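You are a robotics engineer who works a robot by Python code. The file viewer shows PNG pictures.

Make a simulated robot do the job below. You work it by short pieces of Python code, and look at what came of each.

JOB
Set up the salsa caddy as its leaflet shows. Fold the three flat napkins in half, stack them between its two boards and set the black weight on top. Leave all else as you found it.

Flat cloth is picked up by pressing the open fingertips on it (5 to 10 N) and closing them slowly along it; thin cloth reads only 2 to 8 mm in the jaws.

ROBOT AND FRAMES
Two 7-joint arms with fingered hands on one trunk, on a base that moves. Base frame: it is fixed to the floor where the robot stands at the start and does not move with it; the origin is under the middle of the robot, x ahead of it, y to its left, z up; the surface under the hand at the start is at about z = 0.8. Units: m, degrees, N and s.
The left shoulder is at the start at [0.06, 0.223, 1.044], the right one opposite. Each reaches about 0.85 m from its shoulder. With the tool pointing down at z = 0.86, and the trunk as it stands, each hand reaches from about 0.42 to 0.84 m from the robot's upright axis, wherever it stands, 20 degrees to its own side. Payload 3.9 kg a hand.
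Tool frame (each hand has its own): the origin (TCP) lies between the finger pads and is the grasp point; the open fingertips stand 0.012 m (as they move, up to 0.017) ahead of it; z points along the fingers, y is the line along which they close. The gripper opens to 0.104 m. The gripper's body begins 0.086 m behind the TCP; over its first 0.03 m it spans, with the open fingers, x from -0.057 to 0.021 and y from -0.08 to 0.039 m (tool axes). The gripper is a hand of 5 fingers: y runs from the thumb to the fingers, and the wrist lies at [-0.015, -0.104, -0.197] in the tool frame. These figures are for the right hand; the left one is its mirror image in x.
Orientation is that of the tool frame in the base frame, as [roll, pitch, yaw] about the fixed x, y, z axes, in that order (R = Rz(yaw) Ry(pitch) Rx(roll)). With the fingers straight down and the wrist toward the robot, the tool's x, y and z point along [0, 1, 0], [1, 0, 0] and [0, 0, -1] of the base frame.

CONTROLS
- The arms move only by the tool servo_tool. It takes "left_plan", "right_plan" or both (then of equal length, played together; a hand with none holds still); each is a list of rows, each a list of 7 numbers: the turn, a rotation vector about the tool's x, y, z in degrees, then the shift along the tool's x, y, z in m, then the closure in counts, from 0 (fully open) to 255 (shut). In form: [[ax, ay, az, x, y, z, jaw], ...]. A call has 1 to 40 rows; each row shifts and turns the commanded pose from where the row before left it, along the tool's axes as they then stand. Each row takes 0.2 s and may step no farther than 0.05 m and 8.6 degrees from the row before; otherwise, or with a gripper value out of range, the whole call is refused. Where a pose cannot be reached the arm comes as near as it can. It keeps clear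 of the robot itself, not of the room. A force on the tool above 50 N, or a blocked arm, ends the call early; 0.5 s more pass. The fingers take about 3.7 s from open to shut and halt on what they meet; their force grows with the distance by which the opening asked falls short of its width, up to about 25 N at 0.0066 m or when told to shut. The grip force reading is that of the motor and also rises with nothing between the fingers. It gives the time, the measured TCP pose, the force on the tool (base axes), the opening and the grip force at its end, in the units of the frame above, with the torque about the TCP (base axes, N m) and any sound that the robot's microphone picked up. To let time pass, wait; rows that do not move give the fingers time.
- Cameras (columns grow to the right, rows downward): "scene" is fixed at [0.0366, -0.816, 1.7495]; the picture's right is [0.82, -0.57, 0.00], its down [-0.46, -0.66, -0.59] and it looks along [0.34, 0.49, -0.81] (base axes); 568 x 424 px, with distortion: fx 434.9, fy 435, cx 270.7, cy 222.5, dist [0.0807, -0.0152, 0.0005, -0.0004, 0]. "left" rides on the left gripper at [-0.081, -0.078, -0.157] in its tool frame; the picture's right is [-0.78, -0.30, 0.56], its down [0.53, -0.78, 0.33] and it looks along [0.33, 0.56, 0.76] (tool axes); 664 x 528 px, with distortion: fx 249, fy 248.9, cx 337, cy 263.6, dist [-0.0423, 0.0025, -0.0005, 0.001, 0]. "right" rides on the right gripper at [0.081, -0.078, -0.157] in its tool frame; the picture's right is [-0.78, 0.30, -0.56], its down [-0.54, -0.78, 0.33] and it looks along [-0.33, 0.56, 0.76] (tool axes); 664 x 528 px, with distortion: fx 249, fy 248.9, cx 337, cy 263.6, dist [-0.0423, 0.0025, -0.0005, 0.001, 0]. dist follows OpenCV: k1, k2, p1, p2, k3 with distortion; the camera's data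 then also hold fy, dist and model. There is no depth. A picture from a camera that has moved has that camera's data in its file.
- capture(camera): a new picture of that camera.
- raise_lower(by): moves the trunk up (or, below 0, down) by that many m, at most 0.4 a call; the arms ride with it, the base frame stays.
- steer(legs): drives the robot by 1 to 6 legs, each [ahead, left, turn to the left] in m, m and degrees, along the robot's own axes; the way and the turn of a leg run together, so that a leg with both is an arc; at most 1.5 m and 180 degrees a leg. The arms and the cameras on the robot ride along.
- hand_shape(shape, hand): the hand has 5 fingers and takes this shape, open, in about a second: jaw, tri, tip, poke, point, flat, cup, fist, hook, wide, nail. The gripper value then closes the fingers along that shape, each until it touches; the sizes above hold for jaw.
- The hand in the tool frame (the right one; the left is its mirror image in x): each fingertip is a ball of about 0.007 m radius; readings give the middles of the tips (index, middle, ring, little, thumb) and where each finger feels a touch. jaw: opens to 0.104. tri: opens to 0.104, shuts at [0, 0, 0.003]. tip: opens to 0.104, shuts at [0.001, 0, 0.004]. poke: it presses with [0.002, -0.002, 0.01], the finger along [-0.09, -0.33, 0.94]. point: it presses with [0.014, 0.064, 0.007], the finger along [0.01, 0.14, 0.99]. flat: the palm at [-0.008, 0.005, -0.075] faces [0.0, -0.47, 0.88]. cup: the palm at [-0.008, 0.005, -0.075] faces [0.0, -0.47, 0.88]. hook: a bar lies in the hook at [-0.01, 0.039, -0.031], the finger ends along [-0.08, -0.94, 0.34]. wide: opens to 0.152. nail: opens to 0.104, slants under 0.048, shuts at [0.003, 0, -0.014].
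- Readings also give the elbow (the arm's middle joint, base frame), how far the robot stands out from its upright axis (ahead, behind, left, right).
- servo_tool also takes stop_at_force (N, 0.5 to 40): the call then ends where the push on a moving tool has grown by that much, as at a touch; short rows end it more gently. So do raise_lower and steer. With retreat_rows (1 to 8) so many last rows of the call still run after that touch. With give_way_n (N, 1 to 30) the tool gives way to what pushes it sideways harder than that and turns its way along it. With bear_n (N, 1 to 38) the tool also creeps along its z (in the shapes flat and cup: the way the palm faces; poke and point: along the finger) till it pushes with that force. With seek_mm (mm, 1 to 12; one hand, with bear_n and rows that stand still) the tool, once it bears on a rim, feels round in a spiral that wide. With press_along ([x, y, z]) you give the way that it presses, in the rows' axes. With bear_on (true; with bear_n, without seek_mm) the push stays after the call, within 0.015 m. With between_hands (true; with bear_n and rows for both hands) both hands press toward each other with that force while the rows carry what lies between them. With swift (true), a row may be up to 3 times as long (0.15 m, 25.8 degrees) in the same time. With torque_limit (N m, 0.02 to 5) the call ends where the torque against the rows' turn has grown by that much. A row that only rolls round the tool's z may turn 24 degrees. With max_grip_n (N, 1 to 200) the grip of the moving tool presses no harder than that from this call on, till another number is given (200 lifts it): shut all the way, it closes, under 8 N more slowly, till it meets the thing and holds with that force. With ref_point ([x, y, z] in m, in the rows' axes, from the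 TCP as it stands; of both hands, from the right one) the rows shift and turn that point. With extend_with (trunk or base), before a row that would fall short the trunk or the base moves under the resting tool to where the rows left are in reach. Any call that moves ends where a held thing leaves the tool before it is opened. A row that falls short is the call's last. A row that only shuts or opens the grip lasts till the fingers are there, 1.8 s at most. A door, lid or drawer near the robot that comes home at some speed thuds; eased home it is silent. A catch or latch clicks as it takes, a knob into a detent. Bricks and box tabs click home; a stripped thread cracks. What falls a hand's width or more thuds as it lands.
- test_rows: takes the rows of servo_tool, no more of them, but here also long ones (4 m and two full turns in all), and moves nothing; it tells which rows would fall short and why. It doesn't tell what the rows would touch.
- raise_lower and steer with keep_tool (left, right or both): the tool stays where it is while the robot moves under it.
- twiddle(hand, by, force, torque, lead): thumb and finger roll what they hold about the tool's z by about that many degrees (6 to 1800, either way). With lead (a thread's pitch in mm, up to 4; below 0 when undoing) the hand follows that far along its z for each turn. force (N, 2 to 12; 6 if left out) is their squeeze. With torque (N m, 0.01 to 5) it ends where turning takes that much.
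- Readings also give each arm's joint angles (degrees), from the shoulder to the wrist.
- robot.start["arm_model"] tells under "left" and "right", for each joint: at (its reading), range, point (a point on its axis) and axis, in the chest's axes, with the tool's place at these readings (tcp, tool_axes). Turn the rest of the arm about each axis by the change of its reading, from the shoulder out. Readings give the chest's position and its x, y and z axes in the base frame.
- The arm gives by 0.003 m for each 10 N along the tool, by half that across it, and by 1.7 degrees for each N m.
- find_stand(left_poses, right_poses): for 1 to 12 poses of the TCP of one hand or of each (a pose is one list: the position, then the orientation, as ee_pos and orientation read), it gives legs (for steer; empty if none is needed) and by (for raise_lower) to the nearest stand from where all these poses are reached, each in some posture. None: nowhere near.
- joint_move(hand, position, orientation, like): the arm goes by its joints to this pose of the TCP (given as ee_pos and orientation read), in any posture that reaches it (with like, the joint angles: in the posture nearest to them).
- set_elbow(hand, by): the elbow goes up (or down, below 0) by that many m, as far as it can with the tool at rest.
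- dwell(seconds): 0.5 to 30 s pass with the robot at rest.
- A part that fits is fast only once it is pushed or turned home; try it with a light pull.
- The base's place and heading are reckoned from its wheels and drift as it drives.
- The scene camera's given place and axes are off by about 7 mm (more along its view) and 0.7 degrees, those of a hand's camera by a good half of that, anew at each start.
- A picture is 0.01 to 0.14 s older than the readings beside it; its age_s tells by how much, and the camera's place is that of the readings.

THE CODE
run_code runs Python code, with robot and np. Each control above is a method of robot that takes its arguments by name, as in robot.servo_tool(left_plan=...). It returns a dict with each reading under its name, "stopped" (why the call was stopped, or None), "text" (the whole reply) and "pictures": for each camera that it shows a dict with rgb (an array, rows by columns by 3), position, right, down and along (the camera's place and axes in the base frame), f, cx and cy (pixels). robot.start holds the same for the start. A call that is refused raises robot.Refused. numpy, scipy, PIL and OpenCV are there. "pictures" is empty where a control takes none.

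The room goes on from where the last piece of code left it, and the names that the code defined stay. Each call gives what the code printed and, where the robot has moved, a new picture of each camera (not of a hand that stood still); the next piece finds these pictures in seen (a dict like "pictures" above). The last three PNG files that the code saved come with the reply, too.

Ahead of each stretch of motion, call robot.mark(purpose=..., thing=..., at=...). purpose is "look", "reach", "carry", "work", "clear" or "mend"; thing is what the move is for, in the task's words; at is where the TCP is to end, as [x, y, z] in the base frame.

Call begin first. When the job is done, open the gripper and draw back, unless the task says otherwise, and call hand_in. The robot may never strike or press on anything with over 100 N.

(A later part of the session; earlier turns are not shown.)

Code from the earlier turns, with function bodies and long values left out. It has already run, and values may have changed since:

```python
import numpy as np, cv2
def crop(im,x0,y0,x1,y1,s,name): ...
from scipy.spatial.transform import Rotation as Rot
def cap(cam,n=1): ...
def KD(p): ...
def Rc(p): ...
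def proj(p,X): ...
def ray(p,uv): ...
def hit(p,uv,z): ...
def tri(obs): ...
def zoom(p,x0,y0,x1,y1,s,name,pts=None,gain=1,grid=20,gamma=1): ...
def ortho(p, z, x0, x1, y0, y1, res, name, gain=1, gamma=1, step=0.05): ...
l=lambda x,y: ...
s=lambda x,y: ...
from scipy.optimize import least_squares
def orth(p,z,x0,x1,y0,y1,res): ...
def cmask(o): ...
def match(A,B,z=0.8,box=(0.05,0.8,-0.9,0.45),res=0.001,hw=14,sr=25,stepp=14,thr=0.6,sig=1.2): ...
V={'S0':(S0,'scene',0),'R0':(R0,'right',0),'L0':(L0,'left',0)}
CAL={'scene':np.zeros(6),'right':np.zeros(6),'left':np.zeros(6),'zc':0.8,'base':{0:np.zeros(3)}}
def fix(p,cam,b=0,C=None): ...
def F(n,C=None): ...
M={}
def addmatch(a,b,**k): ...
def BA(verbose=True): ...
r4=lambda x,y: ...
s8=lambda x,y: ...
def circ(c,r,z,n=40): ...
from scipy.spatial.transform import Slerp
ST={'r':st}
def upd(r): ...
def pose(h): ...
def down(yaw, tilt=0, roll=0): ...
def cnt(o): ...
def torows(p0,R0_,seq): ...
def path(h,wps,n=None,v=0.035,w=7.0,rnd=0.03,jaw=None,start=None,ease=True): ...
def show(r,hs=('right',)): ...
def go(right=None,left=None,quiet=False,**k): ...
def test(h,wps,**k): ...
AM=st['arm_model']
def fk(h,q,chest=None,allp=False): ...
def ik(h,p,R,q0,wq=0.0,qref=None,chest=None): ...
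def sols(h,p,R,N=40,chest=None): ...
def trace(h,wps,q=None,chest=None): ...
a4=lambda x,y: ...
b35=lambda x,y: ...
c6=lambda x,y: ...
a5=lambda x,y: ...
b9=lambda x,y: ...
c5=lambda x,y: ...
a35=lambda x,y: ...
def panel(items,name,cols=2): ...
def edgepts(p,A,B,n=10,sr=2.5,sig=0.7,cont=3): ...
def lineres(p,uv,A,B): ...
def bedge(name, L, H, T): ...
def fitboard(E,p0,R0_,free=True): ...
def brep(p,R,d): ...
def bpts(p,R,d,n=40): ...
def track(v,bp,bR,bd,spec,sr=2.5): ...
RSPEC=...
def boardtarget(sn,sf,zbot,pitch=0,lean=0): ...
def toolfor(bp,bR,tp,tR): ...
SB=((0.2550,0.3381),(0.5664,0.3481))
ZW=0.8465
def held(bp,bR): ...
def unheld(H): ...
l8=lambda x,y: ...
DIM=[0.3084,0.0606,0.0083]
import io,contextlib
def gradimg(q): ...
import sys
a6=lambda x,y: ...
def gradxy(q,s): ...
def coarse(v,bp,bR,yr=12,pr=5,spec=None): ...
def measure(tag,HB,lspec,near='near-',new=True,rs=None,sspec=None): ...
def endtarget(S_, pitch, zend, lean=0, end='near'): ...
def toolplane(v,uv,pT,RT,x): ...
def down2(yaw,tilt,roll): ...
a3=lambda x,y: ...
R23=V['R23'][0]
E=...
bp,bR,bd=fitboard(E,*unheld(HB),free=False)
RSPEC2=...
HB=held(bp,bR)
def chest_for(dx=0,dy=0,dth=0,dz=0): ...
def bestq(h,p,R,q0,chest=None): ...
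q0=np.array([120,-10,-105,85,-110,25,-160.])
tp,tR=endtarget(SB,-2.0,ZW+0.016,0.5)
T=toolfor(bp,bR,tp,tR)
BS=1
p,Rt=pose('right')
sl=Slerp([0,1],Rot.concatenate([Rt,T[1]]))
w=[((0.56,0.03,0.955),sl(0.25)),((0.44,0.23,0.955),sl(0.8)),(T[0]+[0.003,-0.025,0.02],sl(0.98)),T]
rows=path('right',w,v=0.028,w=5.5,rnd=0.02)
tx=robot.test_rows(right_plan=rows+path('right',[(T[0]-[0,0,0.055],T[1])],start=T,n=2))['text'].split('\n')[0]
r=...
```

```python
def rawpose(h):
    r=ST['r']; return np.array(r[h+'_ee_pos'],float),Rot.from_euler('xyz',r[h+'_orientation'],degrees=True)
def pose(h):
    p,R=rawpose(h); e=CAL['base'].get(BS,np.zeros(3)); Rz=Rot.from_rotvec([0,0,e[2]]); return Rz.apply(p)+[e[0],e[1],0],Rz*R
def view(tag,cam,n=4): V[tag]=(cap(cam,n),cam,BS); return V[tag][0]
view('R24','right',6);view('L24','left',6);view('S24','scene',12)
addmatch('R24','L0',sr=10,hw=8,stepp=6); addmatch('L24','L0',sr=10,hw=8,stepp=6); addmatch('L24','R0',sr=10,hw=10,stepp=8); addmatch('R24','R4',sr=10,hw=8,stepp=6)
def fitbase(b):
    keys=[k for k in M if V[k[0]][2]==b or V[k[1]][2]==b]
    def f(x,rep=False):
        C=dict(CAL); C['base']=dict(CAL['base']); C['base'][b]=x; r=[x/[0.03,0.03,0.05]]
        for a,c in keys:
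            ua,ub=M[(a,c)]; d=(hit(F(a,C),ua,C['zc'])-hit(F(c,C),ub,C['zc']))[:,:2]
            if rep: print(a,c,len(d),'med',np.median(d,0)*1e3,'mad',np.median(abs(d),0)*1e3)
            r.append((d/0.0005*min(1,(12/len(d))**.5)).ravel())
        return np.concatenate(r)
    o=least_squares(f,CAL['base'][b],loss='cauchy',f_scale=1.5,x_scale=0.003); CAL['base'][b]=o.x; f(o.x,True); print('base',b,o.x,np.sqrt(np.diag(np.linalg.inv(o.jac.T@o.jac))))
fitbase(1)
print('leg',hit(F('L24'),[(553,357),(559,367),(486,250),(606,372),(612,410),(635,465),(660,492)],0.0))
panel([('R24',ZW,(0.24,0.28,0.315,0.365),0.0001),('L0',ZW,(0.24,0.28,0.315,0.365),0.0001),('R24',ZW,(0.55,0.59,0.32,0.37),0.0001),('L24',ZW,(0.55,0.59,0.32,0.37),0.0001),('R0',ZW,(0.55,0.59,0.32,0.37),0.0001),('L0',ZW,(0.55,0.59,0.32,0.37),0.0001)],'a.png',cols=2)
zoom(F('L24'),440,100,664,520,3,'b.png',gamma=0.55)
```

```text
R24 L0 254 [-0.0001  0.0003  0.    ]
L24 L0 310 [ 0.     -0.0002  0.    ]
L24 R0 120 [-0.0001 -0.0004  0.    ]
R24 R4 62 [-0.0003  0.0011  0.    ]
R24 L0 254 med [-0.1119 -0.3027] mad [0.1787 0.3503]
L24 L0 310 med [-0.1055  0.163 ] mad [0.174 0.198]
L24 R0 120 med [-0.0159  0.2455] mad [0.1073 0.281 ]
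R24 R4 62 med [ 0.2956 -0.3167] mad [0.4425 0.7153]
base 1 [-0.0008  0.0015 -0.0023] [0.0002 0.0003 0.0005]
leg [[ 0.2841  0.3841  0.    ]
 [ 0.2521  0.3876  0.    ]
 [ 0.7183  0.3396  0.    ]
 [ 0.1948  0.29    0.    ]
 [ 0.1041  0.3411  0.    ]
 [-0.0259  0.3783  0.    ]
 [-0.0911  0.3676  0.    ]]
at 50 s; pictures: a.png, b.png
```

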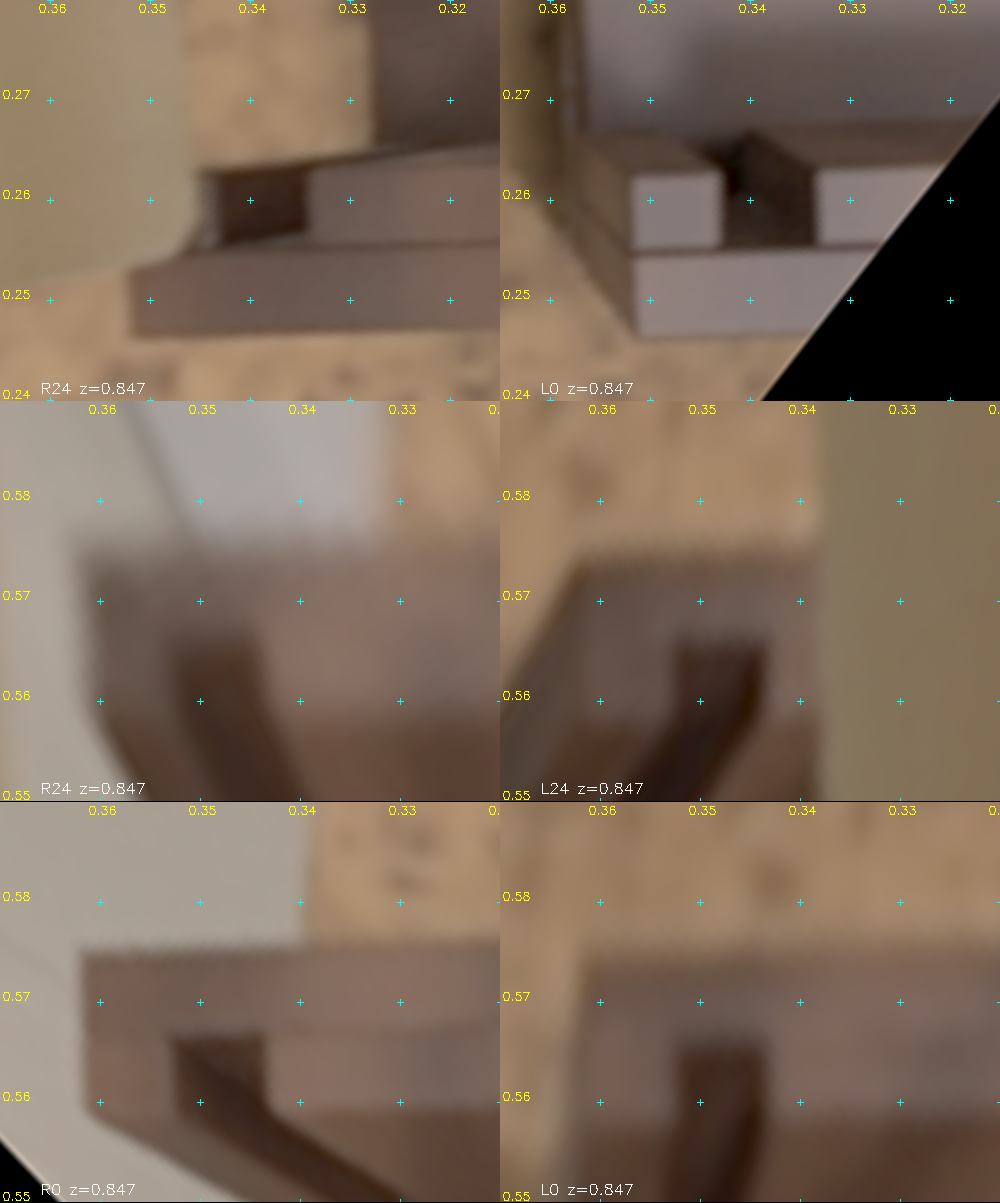

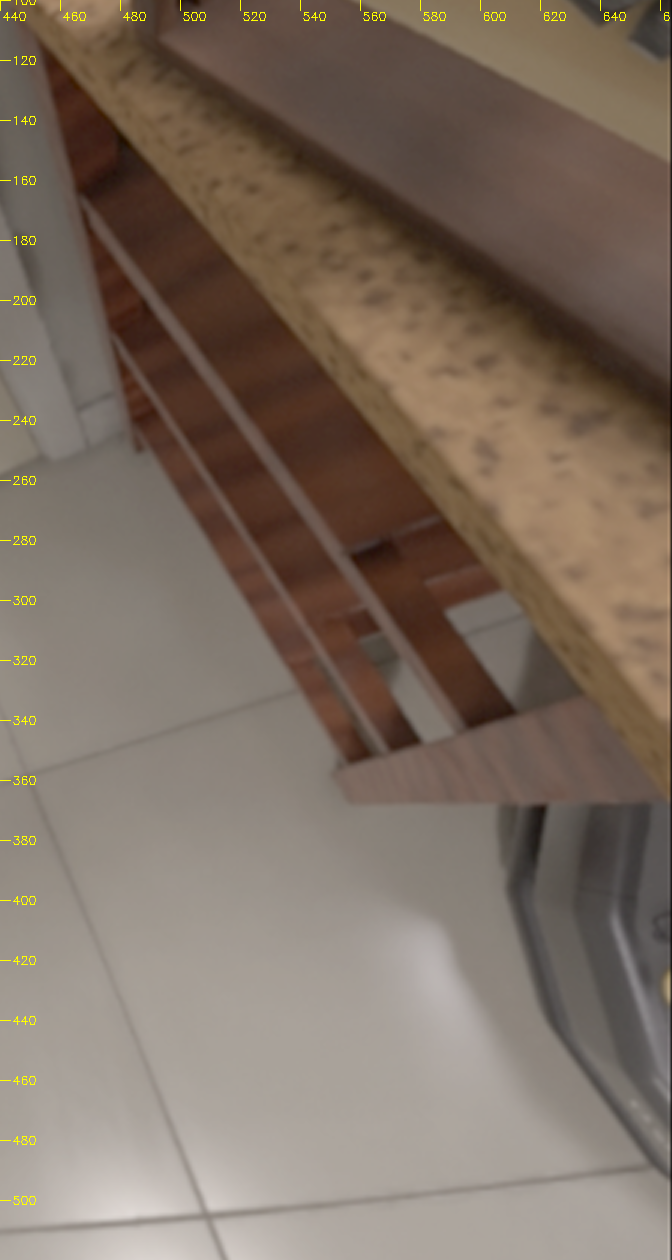

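```python
SB=((0.2550,0.3384),(0.5663,0.3481))
def measure(tag,HB,lspec,new=True,rs=None):
    if new: view('R'+tag,'right'); view('L'+tag,'left')
    rs=rs or RSPEC; bp,bR=coarse('R'+tag,*unheld(HB),spec=rs,yr=6,pr=4); bd=np.array(DIM)
    for it,sr in enumerate((3,2.5,2,2)):
        near='near+' if (bR.inv().apply(F('R'+tag)['position']-bp))[0]>DIM[0]/2 else 'near-'
        E=track('R'+tag,bp,bR,bd,rs+[(near,0.15,0.75)],sr=sr)+(track('L'+tag,bp,bR,bd,lspec,sr=sr+2*(it<3)) if it else [])
        with contextlib.redirect_stdout(io.StringIO() if it<3 else sys.stdout): bp,bR,bd=fitboard(E,bp,bR,free=False)
    brep(bp,bR,bd); return bp,bR,bd
LS2=[('far+',0.15,0.85),('bot+',0.5,0.92),('top+',0.7,0.95)]
bp,bR,bd=measure('24',HB,LS2,new=False,rs=RSPEC2)
zoom(F('L24'),460,0,664,170,5,'a.png',pts=bpts(bp,bR,bd),gamma=0.6,grid=10)
T=toolfor(bp,bR,*endtarget(SB,-2.0,ZW+0.003,0.3)); print(T[0],T[1].as_euler('xyz',degrees=True))
rows=path('right',[T],n=4); print(robot.test_rows(right_plan=rows+path('right',[(T[0]-[0,0,0.04],T[1])],start=T,n=2))['text'].split('\n')[0])
```

```text
coarse -2.69 [-1.6 -0.8 -0.5  0.9 -0.5  0. ]
   R24 top- 12 -0.37 0.4
   R24 top+ 12 0.46 0.68
   R24 bot- 10 -0.02 1.32
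   R24 bot- 12 0.09 0.19
   R24 top- 12 -0.11 0.05
   R24 top+ 12 0.17 0.03
   R24 far- 12 -0.34 0.82
   R24 near- 12 0.19 0.42
   L24 far+ 12 0.54 0.2
   L24 bot+ 5 -0.0 0.94
   L24 top+ 5 0.07 0.16
dims [0.3084 0.0606 0.0083] sd [0.0002 0.0003 0.0002 0.0038 0.0026 0.0032 0.     0.     0.    ]
near bot [0.2581 0.3288 0.869 ] far bot [0.5655 0.3523 0.8744] 
near top [0.2573 0.3244 0.9294] far top [0.5648 0.3478 0.9348] down [ 0.0119  0.0733 -0.9972]
[0.3971 0.3476 0.8922] [ 175.6525   28.2046 -169.9244]
every row is in reach
at 50 s; pictures: scene, a.png
```

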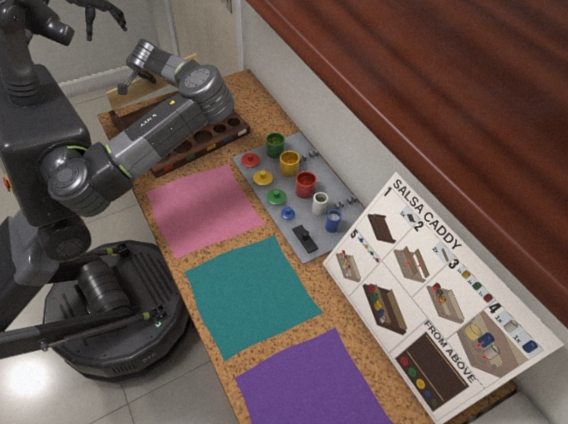

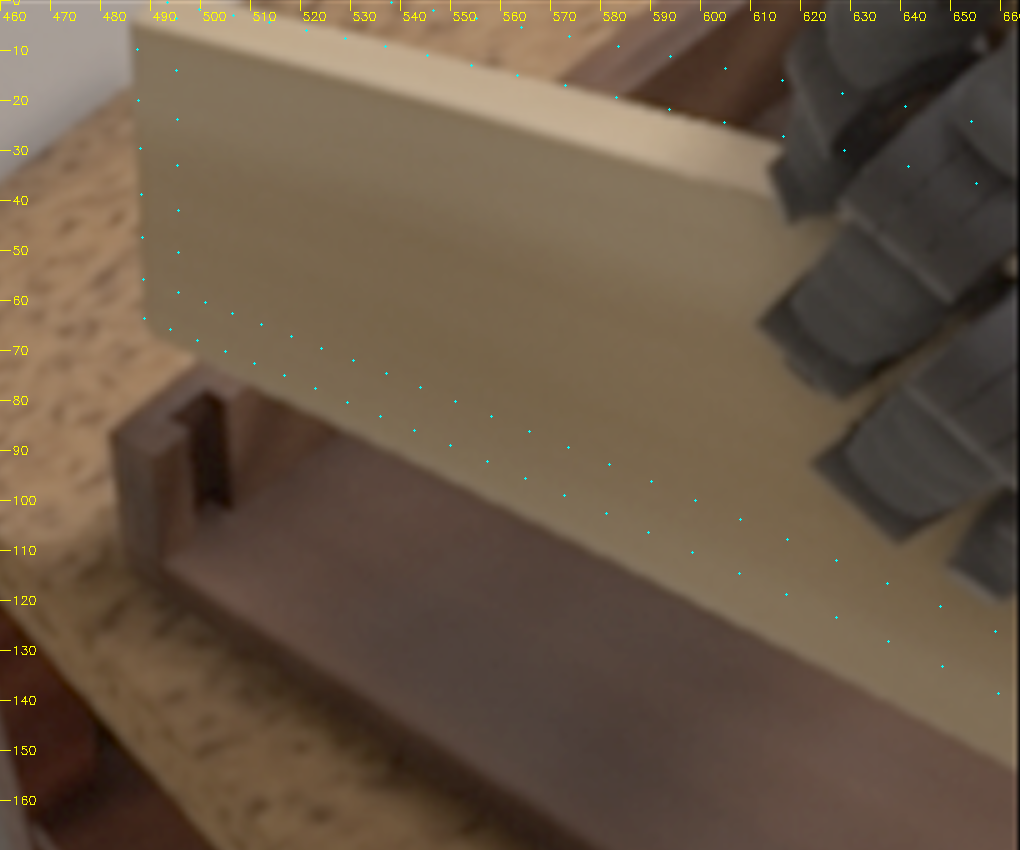

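```python
l5=lambda x,y:(460+x/5,y/5); L24=V['L24'][0]
EL=[('L24','far+',edgepts(L24,l5(134,50),l5(144,290))),('L24','bot+',edgepts(L24,l5(240,383),l5(1000,760))),('L24','top+',edgepts(L24,l5(170,37),l5(740,190)))]
def refine(tag,bp,bR,lspec,rs,EL=None):
    bd=np.array(DIM)
    for it,sr in enumerate((4,3,2.5,2)):
        near='near+' if (bR.inv().apply(F('R'+tag)['position']-bp))[0]>DIM[0]/2 else 'near-'
        E=track('R'+tag,bp,bR,bd,rs+[(near,0.15,0.75)],sr=sr)+(EL or track('L'+tag,bp,bR,bd,lspec,sr=sr+1))
        with contextlib.redirect_stdout(io.StringIO() if it<3 else sys.stdout): bp,bR,bd=fitboard(E,bp,bR,free=False)
    brep(bp,bR,bd); return bp,bR,bd
bp,bR,bd=refine('24',*unheld(HB),LS2,RSPEC2,EL)
zoom(F('L24'),460,0,664,170,5,'a.png',pts=bpts(bp,bR,bd),gamma=0.6,grid=10)
zoom(F('R24'),140,90,430,430,3.2,'b.png',pts=bpts(bp,bR,bd),gamma=0.6)
```

```text
R24 top- 12 -0.05 0.19
   R24 top+ 11 -0.13 0.14
   R24 bot- 8 0.41 0.47
   R24 bot- 12 -0.02 0.04
   R24 top- 12 -0.01 0.03
   R24 top+ 12 -0.03 0.03
   R24 far- 4 -0.85 0.95
   R24 near- 12 0.01 0.21
   L24 far+ 10 0.03 0.15
   L24 bot+ 9 -0.38 0.07
   L24 top+ 10 0.14 0.15
dims [0.3084 0.0606 0.0083] sd [0.0001 0.0002 0.0002 0.0033 0.0016 0.0019 0.     0.     0.    ]
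near bot [0.2572 0.3357 0.8627] far bot [0.565  0.3529 0.8725] 
near top [0.2554 0.3333 0.9232] far top [0.5632 0.3504 0.933 ] down [ 0.0295  0.0404 -0.9987]
at 50 s; pictures: a.png, b.png
```

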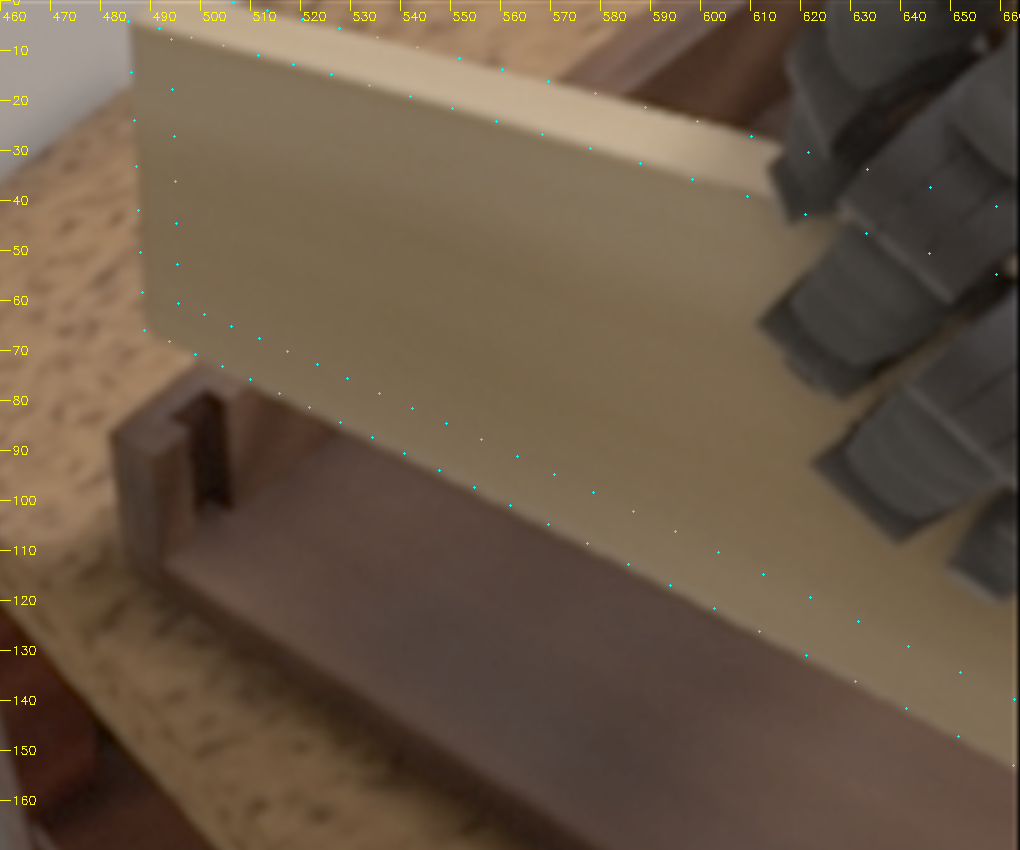

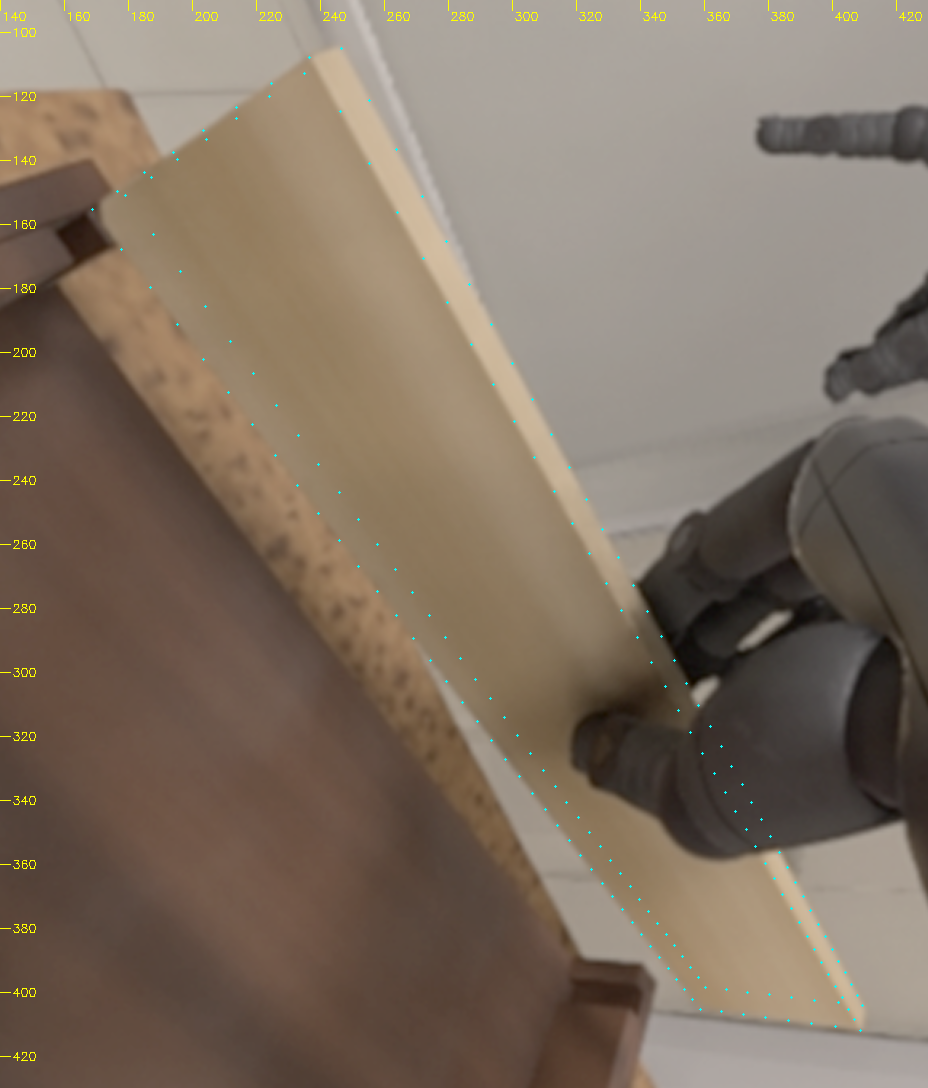

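```python
HB=held(bp,bR)
tp,tR=endtarget(SB,-2.3,ZW+0.003,0.5); T=toolfor(bp,bR,tp+[0.0005,0,0],tR); brep(tp,tR,bd)
robot.mark(purpose='work',thing='second board',at=T[0].tolist())
r=go(right=path('right',[T],n=4)); print(r['right_fingertips'])
view('R25','right'); view('L25','left')
RSPEC3=[s_ for s_ in RSPEC2 if s_[0]!='far-']
LS2=[('far+',0.1,0.85),('bot+',0.5,0.92),('top+',0.65,0.95)]
bp,bR,bd=refine('25',*unheld(HB),LS2,RSPEC3)
zoom(F('L25'),460,0,664,170,5,'a.png',pts=bpts(bp,bR,bd),gamma=0.6,grid=10)
zoom(F('R25'),140,90,280,220,6,'b.png',pts=bpts(bp,bR,bd),gamma=0.6,grid=10)
```

```text
near bot [0.2566 0.3385 0.8495] far bot [0.5647 0.348  0.8619] 
near top [0.2542 0.3379 0.91  ] far top [0.5622 0.3474 0.9224] down [ 0.0398  0.01   -0.9992]
t 51.7 stopped None
right [0.3995, 0.3419, 0.897] [173.2, 28.3, -169.7] F [0.1, -0.3, -0.8] T [0.02, 0.04, 0.02] open 0.0025 grip 8.1 
  q [118.3, 1.5, -102.1, 104.1, -111.7, 32.4, -169.3] elb [0.374, -0.092, 1.141]
  | right_touch: [[0.007, 0.0044, 0.0031], [-0.0102, 0.002, 0.0025], [-0.0256, 0.0004, 0.0001], -, [-0.0007, -0.0057, 0.0043]]
  | right joints allow a turn about the tool's z of: [110.0, 0.0]
[[0.0055, 0.0094, 0.0035], [-0.0111, 0.008, 0.0037], [-0.0267, 0.0061, 0.0], [-0.0426, 0.0059, -0.0122], [0.0002, -0.0093, 0.0023]]
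   R25 top- 12 -0.07 0.32
   R25 top+ 12 -0.06 0.16
   R25 bot- 11 0.14 0.48
   R25 bot- 11 0.27 0.38
   R25 top- 12 -0.03 0.04
   R25 top+ 12 -0.07 0.03
   R25 near- 12 0.03 0.52
   L25 far+ 12 -0.04 0.11
   L25 bot+ 12 -0.31 0.11
   L25 top+ 12 0.16 0.07
dims [0.3084 0.0606 0.0083] sd [0.0001 0.0003 0.0002 0.0034 0.0018 0.0022 0.     0.     0.    ]
near bot [0.2583 0.3384 0.8485] far bot [0.5662 0.3488 0.8623] 
near top [0.2556 0.3376 0.909 ] far top [0.5635 0.348  0.9229] down [ 0.0444  0.0136 -0.9989]
at 52 s; pictures: scene, right, a.png, b.png
```

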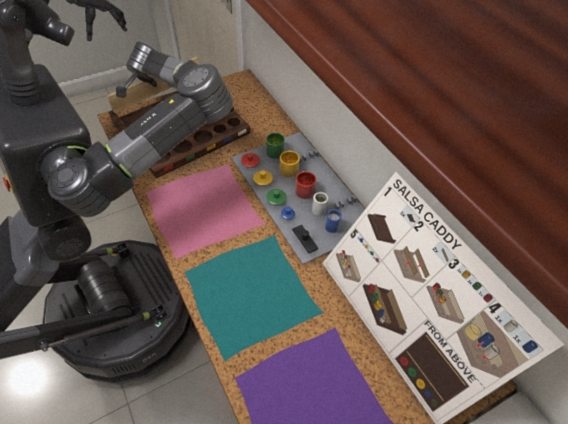

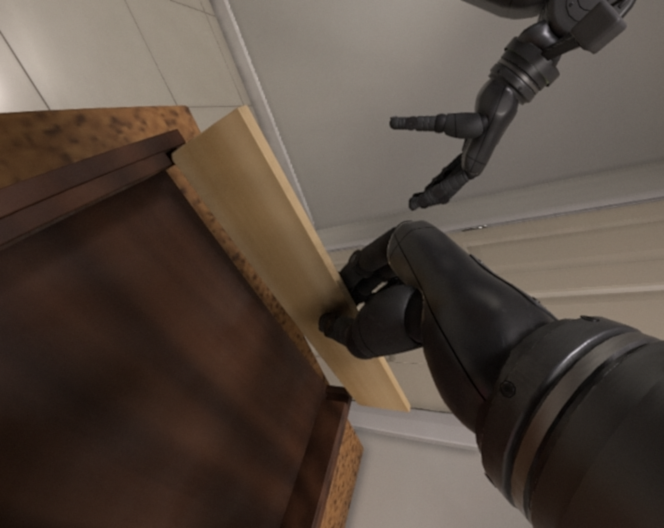

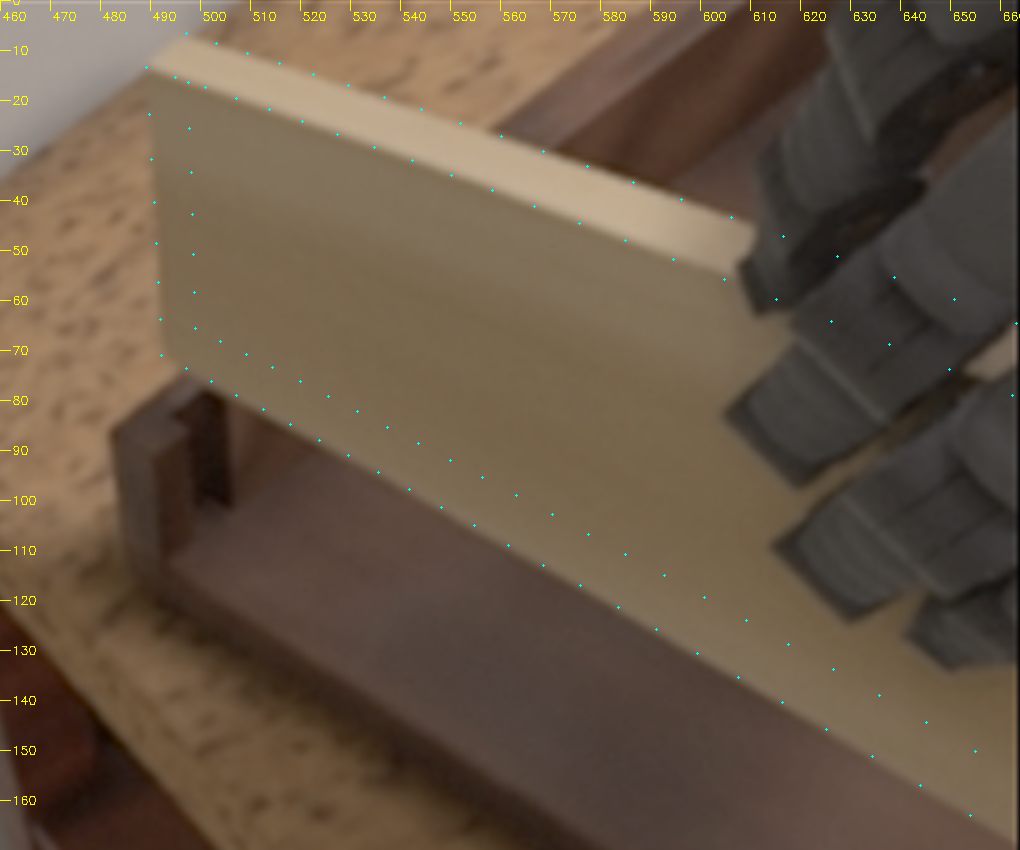

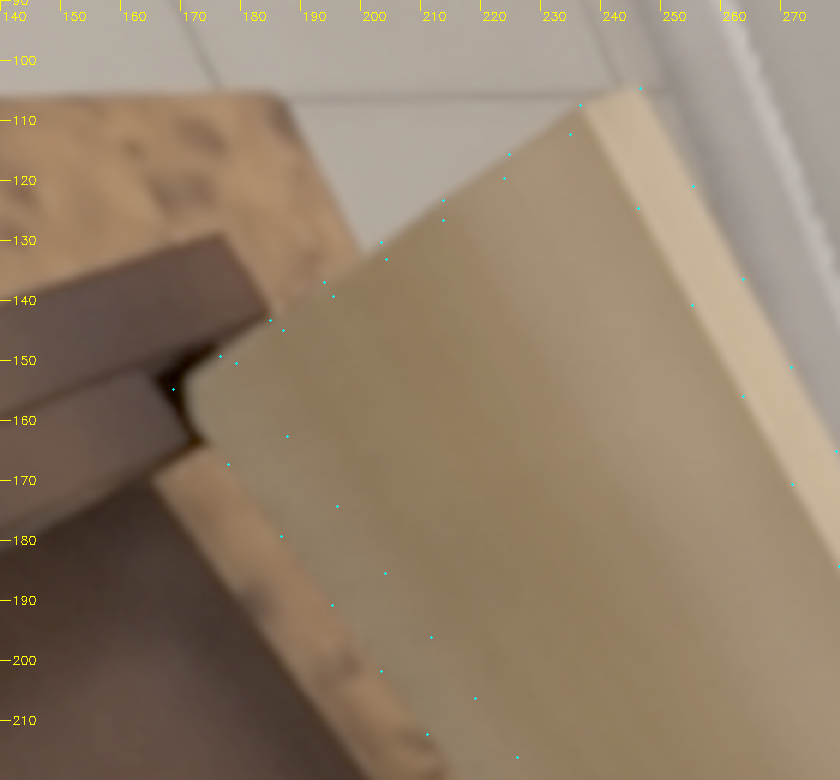

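```python
HB=held(bp,bR); p,Rt=pose('right')
seq=[(p+np.array(d)*1e-3,Rt,255) for d in [(-0.5,0,-1.5),(-0.8,0,-3),(-1,0.2,-4.5),(-1,0,-6.5),(-1.2,0,-9.5),(-1.3,0,-12.5)]]
r=go(right=torows(p,Rt,seq),stop_at_force=3)
view('R26','right'); view('L26','left')
bp,bR,bd=refine('26',*unheld(HB),LS2,RSPEC3)
zoom(F('L26'),460,0,664,170,5,'a.png',pts=bpts(bp,bR,bd),gamma=0.6,grid=10)
zoom(F('R26'),140,90,280,220,6,'b.png',pts=bpts(bp,bR,bd),gamma=0.6,grid=10)
```

```text
t 53.4 stopped None
right [0.3981, 0.3415, 0.885] [173.2, 28.3, -169.7] F [0.3, -0.3, -0.9] T [0.03, 0.05, 0.03] open 0.0025 grip 7.7 
  q [116.7, 1.4, -102.7, 104.6, -114.9, 32.6, -167.4] elb [0.377, -0.091, 1.132]
  | right_touch: [[0.0072, 0.004, 0.003], [-0.0101, 0.0016, 0.0028], [-0.0265, 0.0011, -0.0011], -, [0.0002, -0.0048, 0.0047]]
  | right joints allow a turn about the tool's z of: [110.0, 0.0]
   R26 top- 12 -0.05 0.14
   R26 top+ 12 -0.07 0.13
   R26 bot- 10 0.19 0.39
   R26 bot- 10 0.39 0.63
   R26 top- 12 -0.0 0.04
   R26 top+ 12 -0.06 0.03
   R26 near- 12 -0.09 0.48
   L26 far+ 12 -0.01 0.2
   L26 bot+ 12 -0.41 0.07
   L26 top+ 12 0.22 0.04
dims [0.3084 0.0606 0.0083] sd [0.0002 0.0003 0.0002 0.0035 0.0019 0.0023 0.     0.     0.    ]
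near bot [0.257  0.3377 0.8369] far bot [0.5649 0.3482 0.8503] 
near top [0.2544 0.337  0.8974] far top [0.5623 0.3475 0.9109] down [ 0.0432  0.0113 -0.999 ]
at 53 s; pictures: scene, right, a.png, b.png
```

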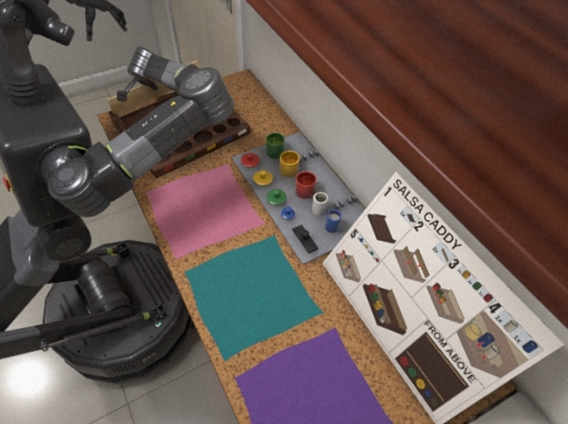

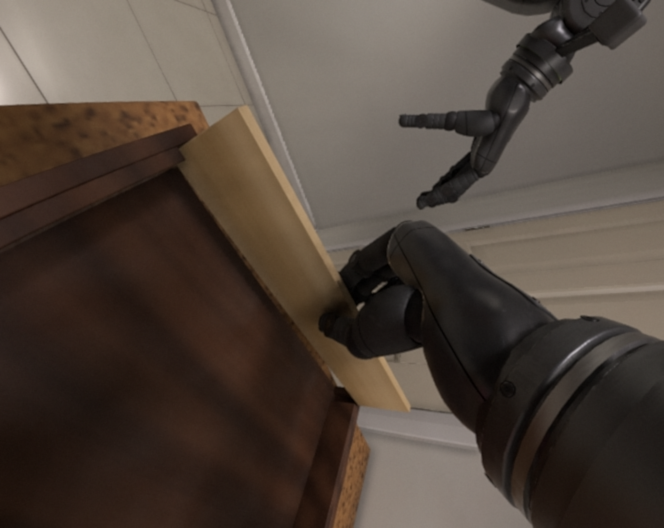

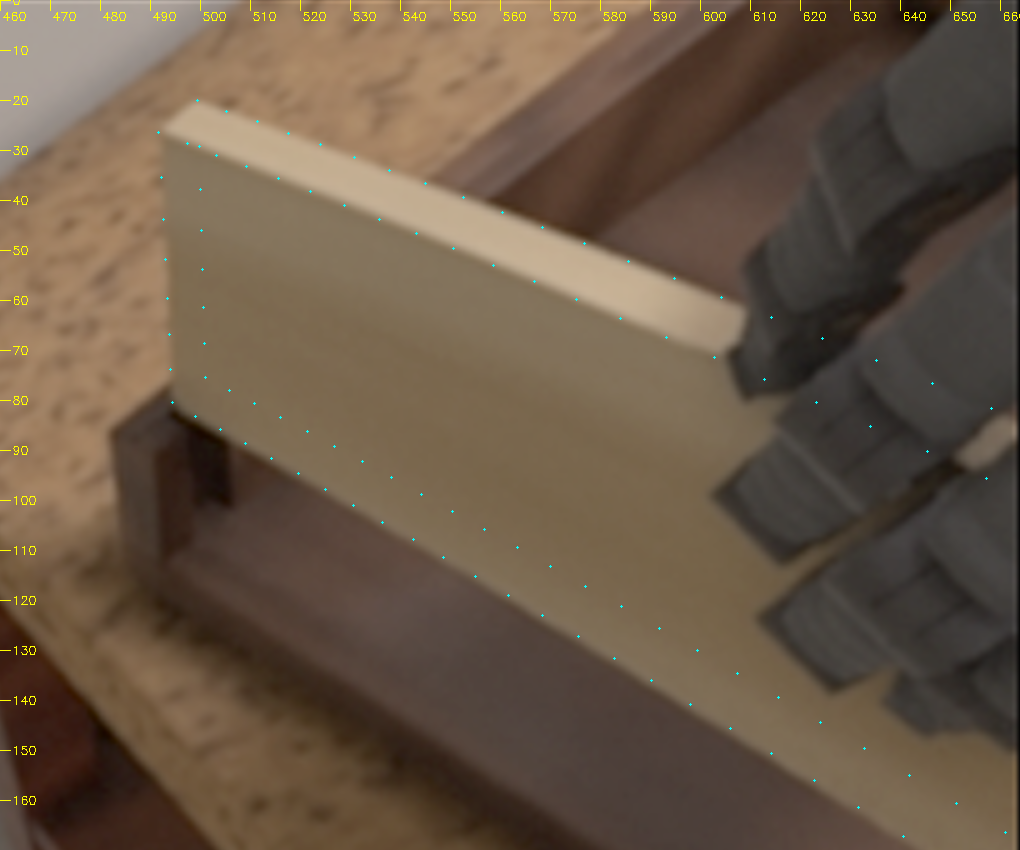

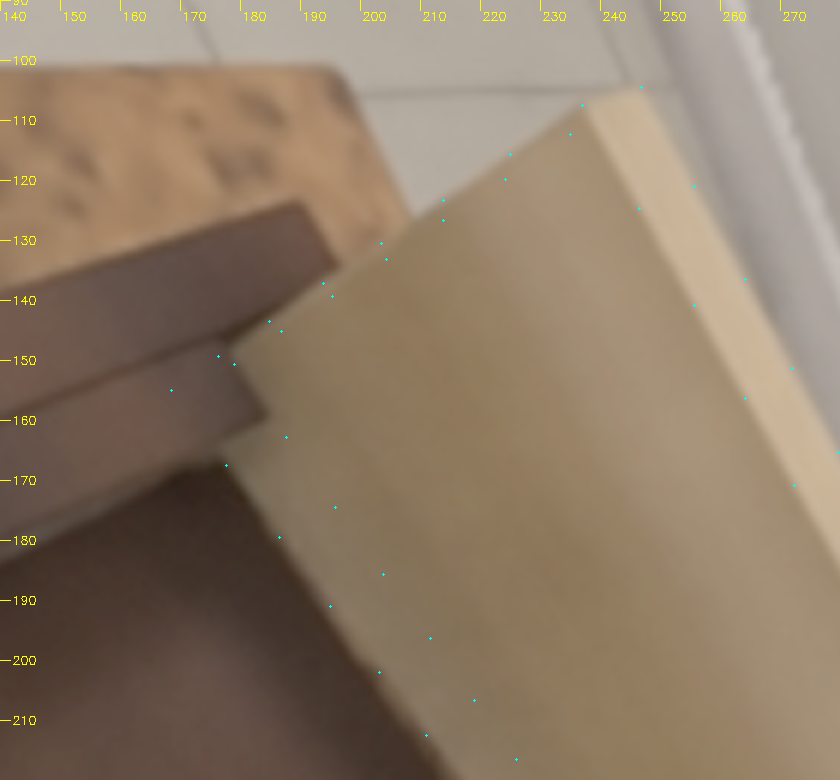

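```python
HB=held(bp,bR); p,Rt=pose('right')
seq=[(p+np.array(d)*1e-3,Rt,255) for d in [(0,0.1,-2),(0,0.1,-3.5),(0,0.2,-5),(0,0.2,-7),(0,0.2,-10)]]
r=go(right=torows(p,Rt,seq),stop_at_force=3)
view('R27','right'); view('L27','left')
LS3=[('far+',0.1,0.45),('bot+',0.5,0.9),('top+',0.65,0.95)]
bp,bR,bd=refine('27',*unheld(HB),LS3,RSPEC3)
zoom(F('L27'),460,0,664,170,5,'a.png',pts=bpts(bp,bR,bd),gamma=0.6,grid=10)
```

```text
t 54.7 stopped None
right [0.3981, 0.3422, 0.8755] [173.2, 28.3, -169.7] F [0.2, -0.2, -0.8] T [0.0, 0.04, 0.02] open 0.0031 grip 8.0 
  q [115.4, 1.1, -103.2, 104.5, -117.0, 32.6, -166.5] elb [0.379, -0.09, 1.124]
  | right_touch: [[0.0053, 0.0044, 0.0034], [-0.0097, 0.002, 0.0034], [-0.0264, 0.0021, -0.0012], -, [0.0006, -0.0051, 0.0042]]
  | right joints allow a turn about the tool's z of: [110.0, 0.0]
   R27 top- 12 -0.04 0.22
   R27 top+ 12 -0.07 0.1
   R27 bot- 12 0.08 0.07
   R27 bot- 9 0.29 0.29
   R27 top- 12 -0.04 0.02
   R27 top+ 12 -0.09 0.05
   R27 near- 9 0.02 0.18
   L27 far+ 12 0.04 0.14
   L27 bot+ 12 -0.43 0.04
   L27 top+ 12 0.25 0.03
dims [0.3084 0.0606 0.0083] sd [0.0002 0.0003 0.0002 0.0036 0.0019 0.0023 0.     0.     0.    ]
near bot [0.257  0.3387 0.8269] far bot [0.5649 0.3487 0.8416] 
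near top [0.2541 0.3377 0.8874] far top [0.562  0.3477 0.9021] down [ 0.047   0.0163 -0.9988]
at 55 s; pictures: scene, right, a.png
```

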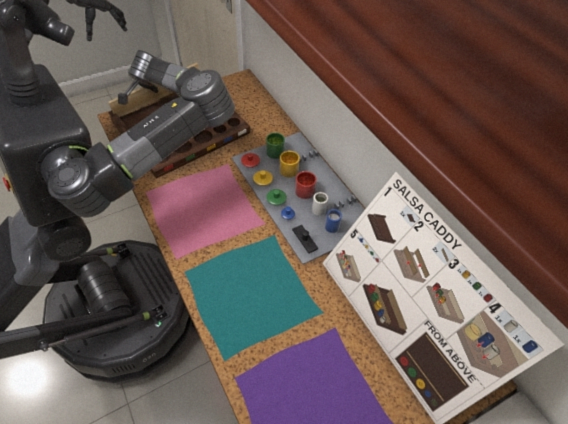

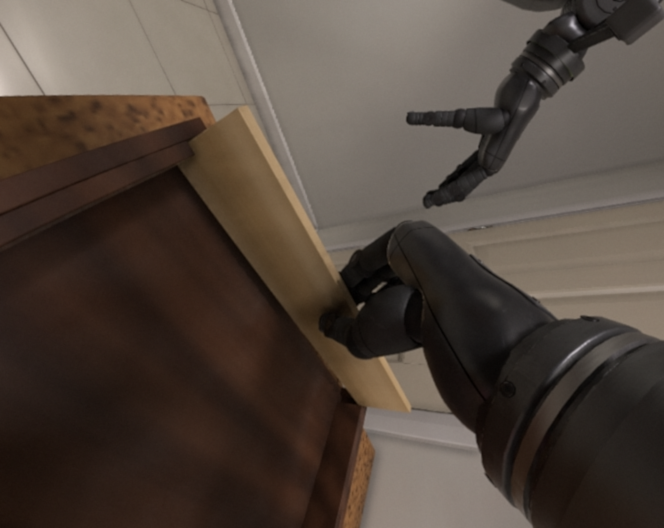

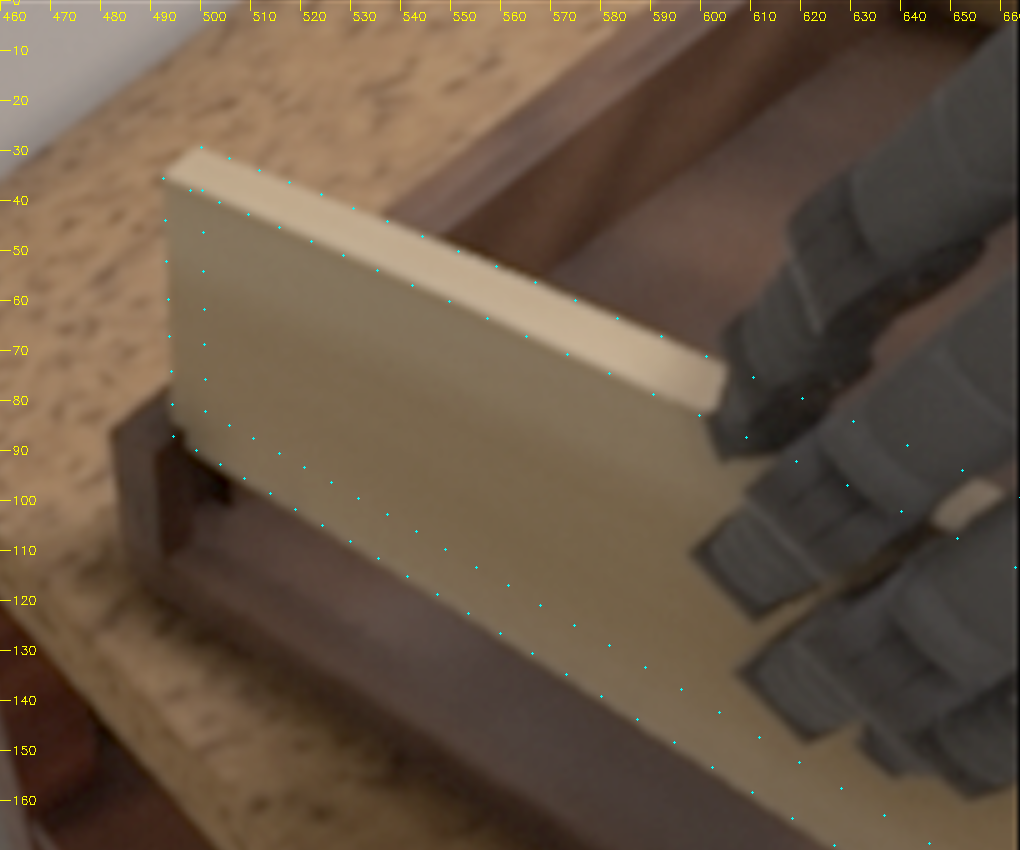

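```python
HB=held(bp,bR)
T2=toolfor(bp,bR,*boardtarget(*SB,0.812,pitch=0,lean=0.5))
robot.mark(purpose='work',thing='second board',at=T2[0].tolist())
r=go(right=path('right',[T2],n=6,ease=False),stop_at_force=5)
view('R28','right'); view('L28','left'); view('S28','scene',12)
bp,bR=unheld(HB); bp=bp+[0,0,0.8755-bp[2]]
bp,bR,bd=refine('28',bp,bR,[('far+',0.1,0.4),('top+',0.65,0.95),('top-',0.7,0.95)],[s_ for s_ in RSPEC3 if s_[0]!='bot-'])
zoom(F('L28'),460,0,664,170,5,'a.png',pts=bpts(bp,bR,bd),gamma=0.6,grid=10)
```

```text
t 56.8 stopped stopped in row 6 (right hand): the force on the tool changed by as much as was asked; the commanded pose now lies on the row's line, as far along as the tool got
right [0.4, 0.3422, 0.8559] [173.5, 25.8, -170.1] F [-0.3, -0.3, 1.5] T [-0.01, 0.02, 0.0] open 0.0037 grip 7.9 
  q [113.5, 0.5, -104.7, 102.6, -115.4, 31.3, -167.6] elb [0.381, -0.087, 1.113]
  | right_touch: [[0.006, 0.004, 0.003], [-0.0101, 0.002, 0.0023], [-0.026, 0.0011, -0.0011], -, [-0.0008, -0.0047, 0.0039]]
  | right joints allow a turn about the tool's z of: [110.0, 0.0]
  | stopped in row 6 (right hand): the force on the tool changed by as much as was asked; the commanded pose now lies on the row's line, as far along as the tool got
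   R28 top- 12 -0.01 0.15
   R28 top+ 12 0.03 0.21
   R28 top- 12 -0.0 0.04
   R28 top+ 12 0.01 0.03
   R28 near- 12 0.07 0.49
   L28 far+ 12 0.18 0.55
   L28 top+ 12 0.05 0.09
   L28 top- 12 -0.02 0.07
dims [0.3084 0.0606 0.0083] sd [0.0002 0.0004 0.0003 0.0162 0.0024 0.0034 0.     0.     0.    ]
near bot [0.2569 0.3382 0.8154] far bot [0.5651 0.3489 0.8151] 
near top [0.257  0.3374 0.876 ] far top [0.5652 0.3481 0.8757] down [-0.0017  0.0146 -0.9999]
at 57 s; pictures: scene, right, a.png
```

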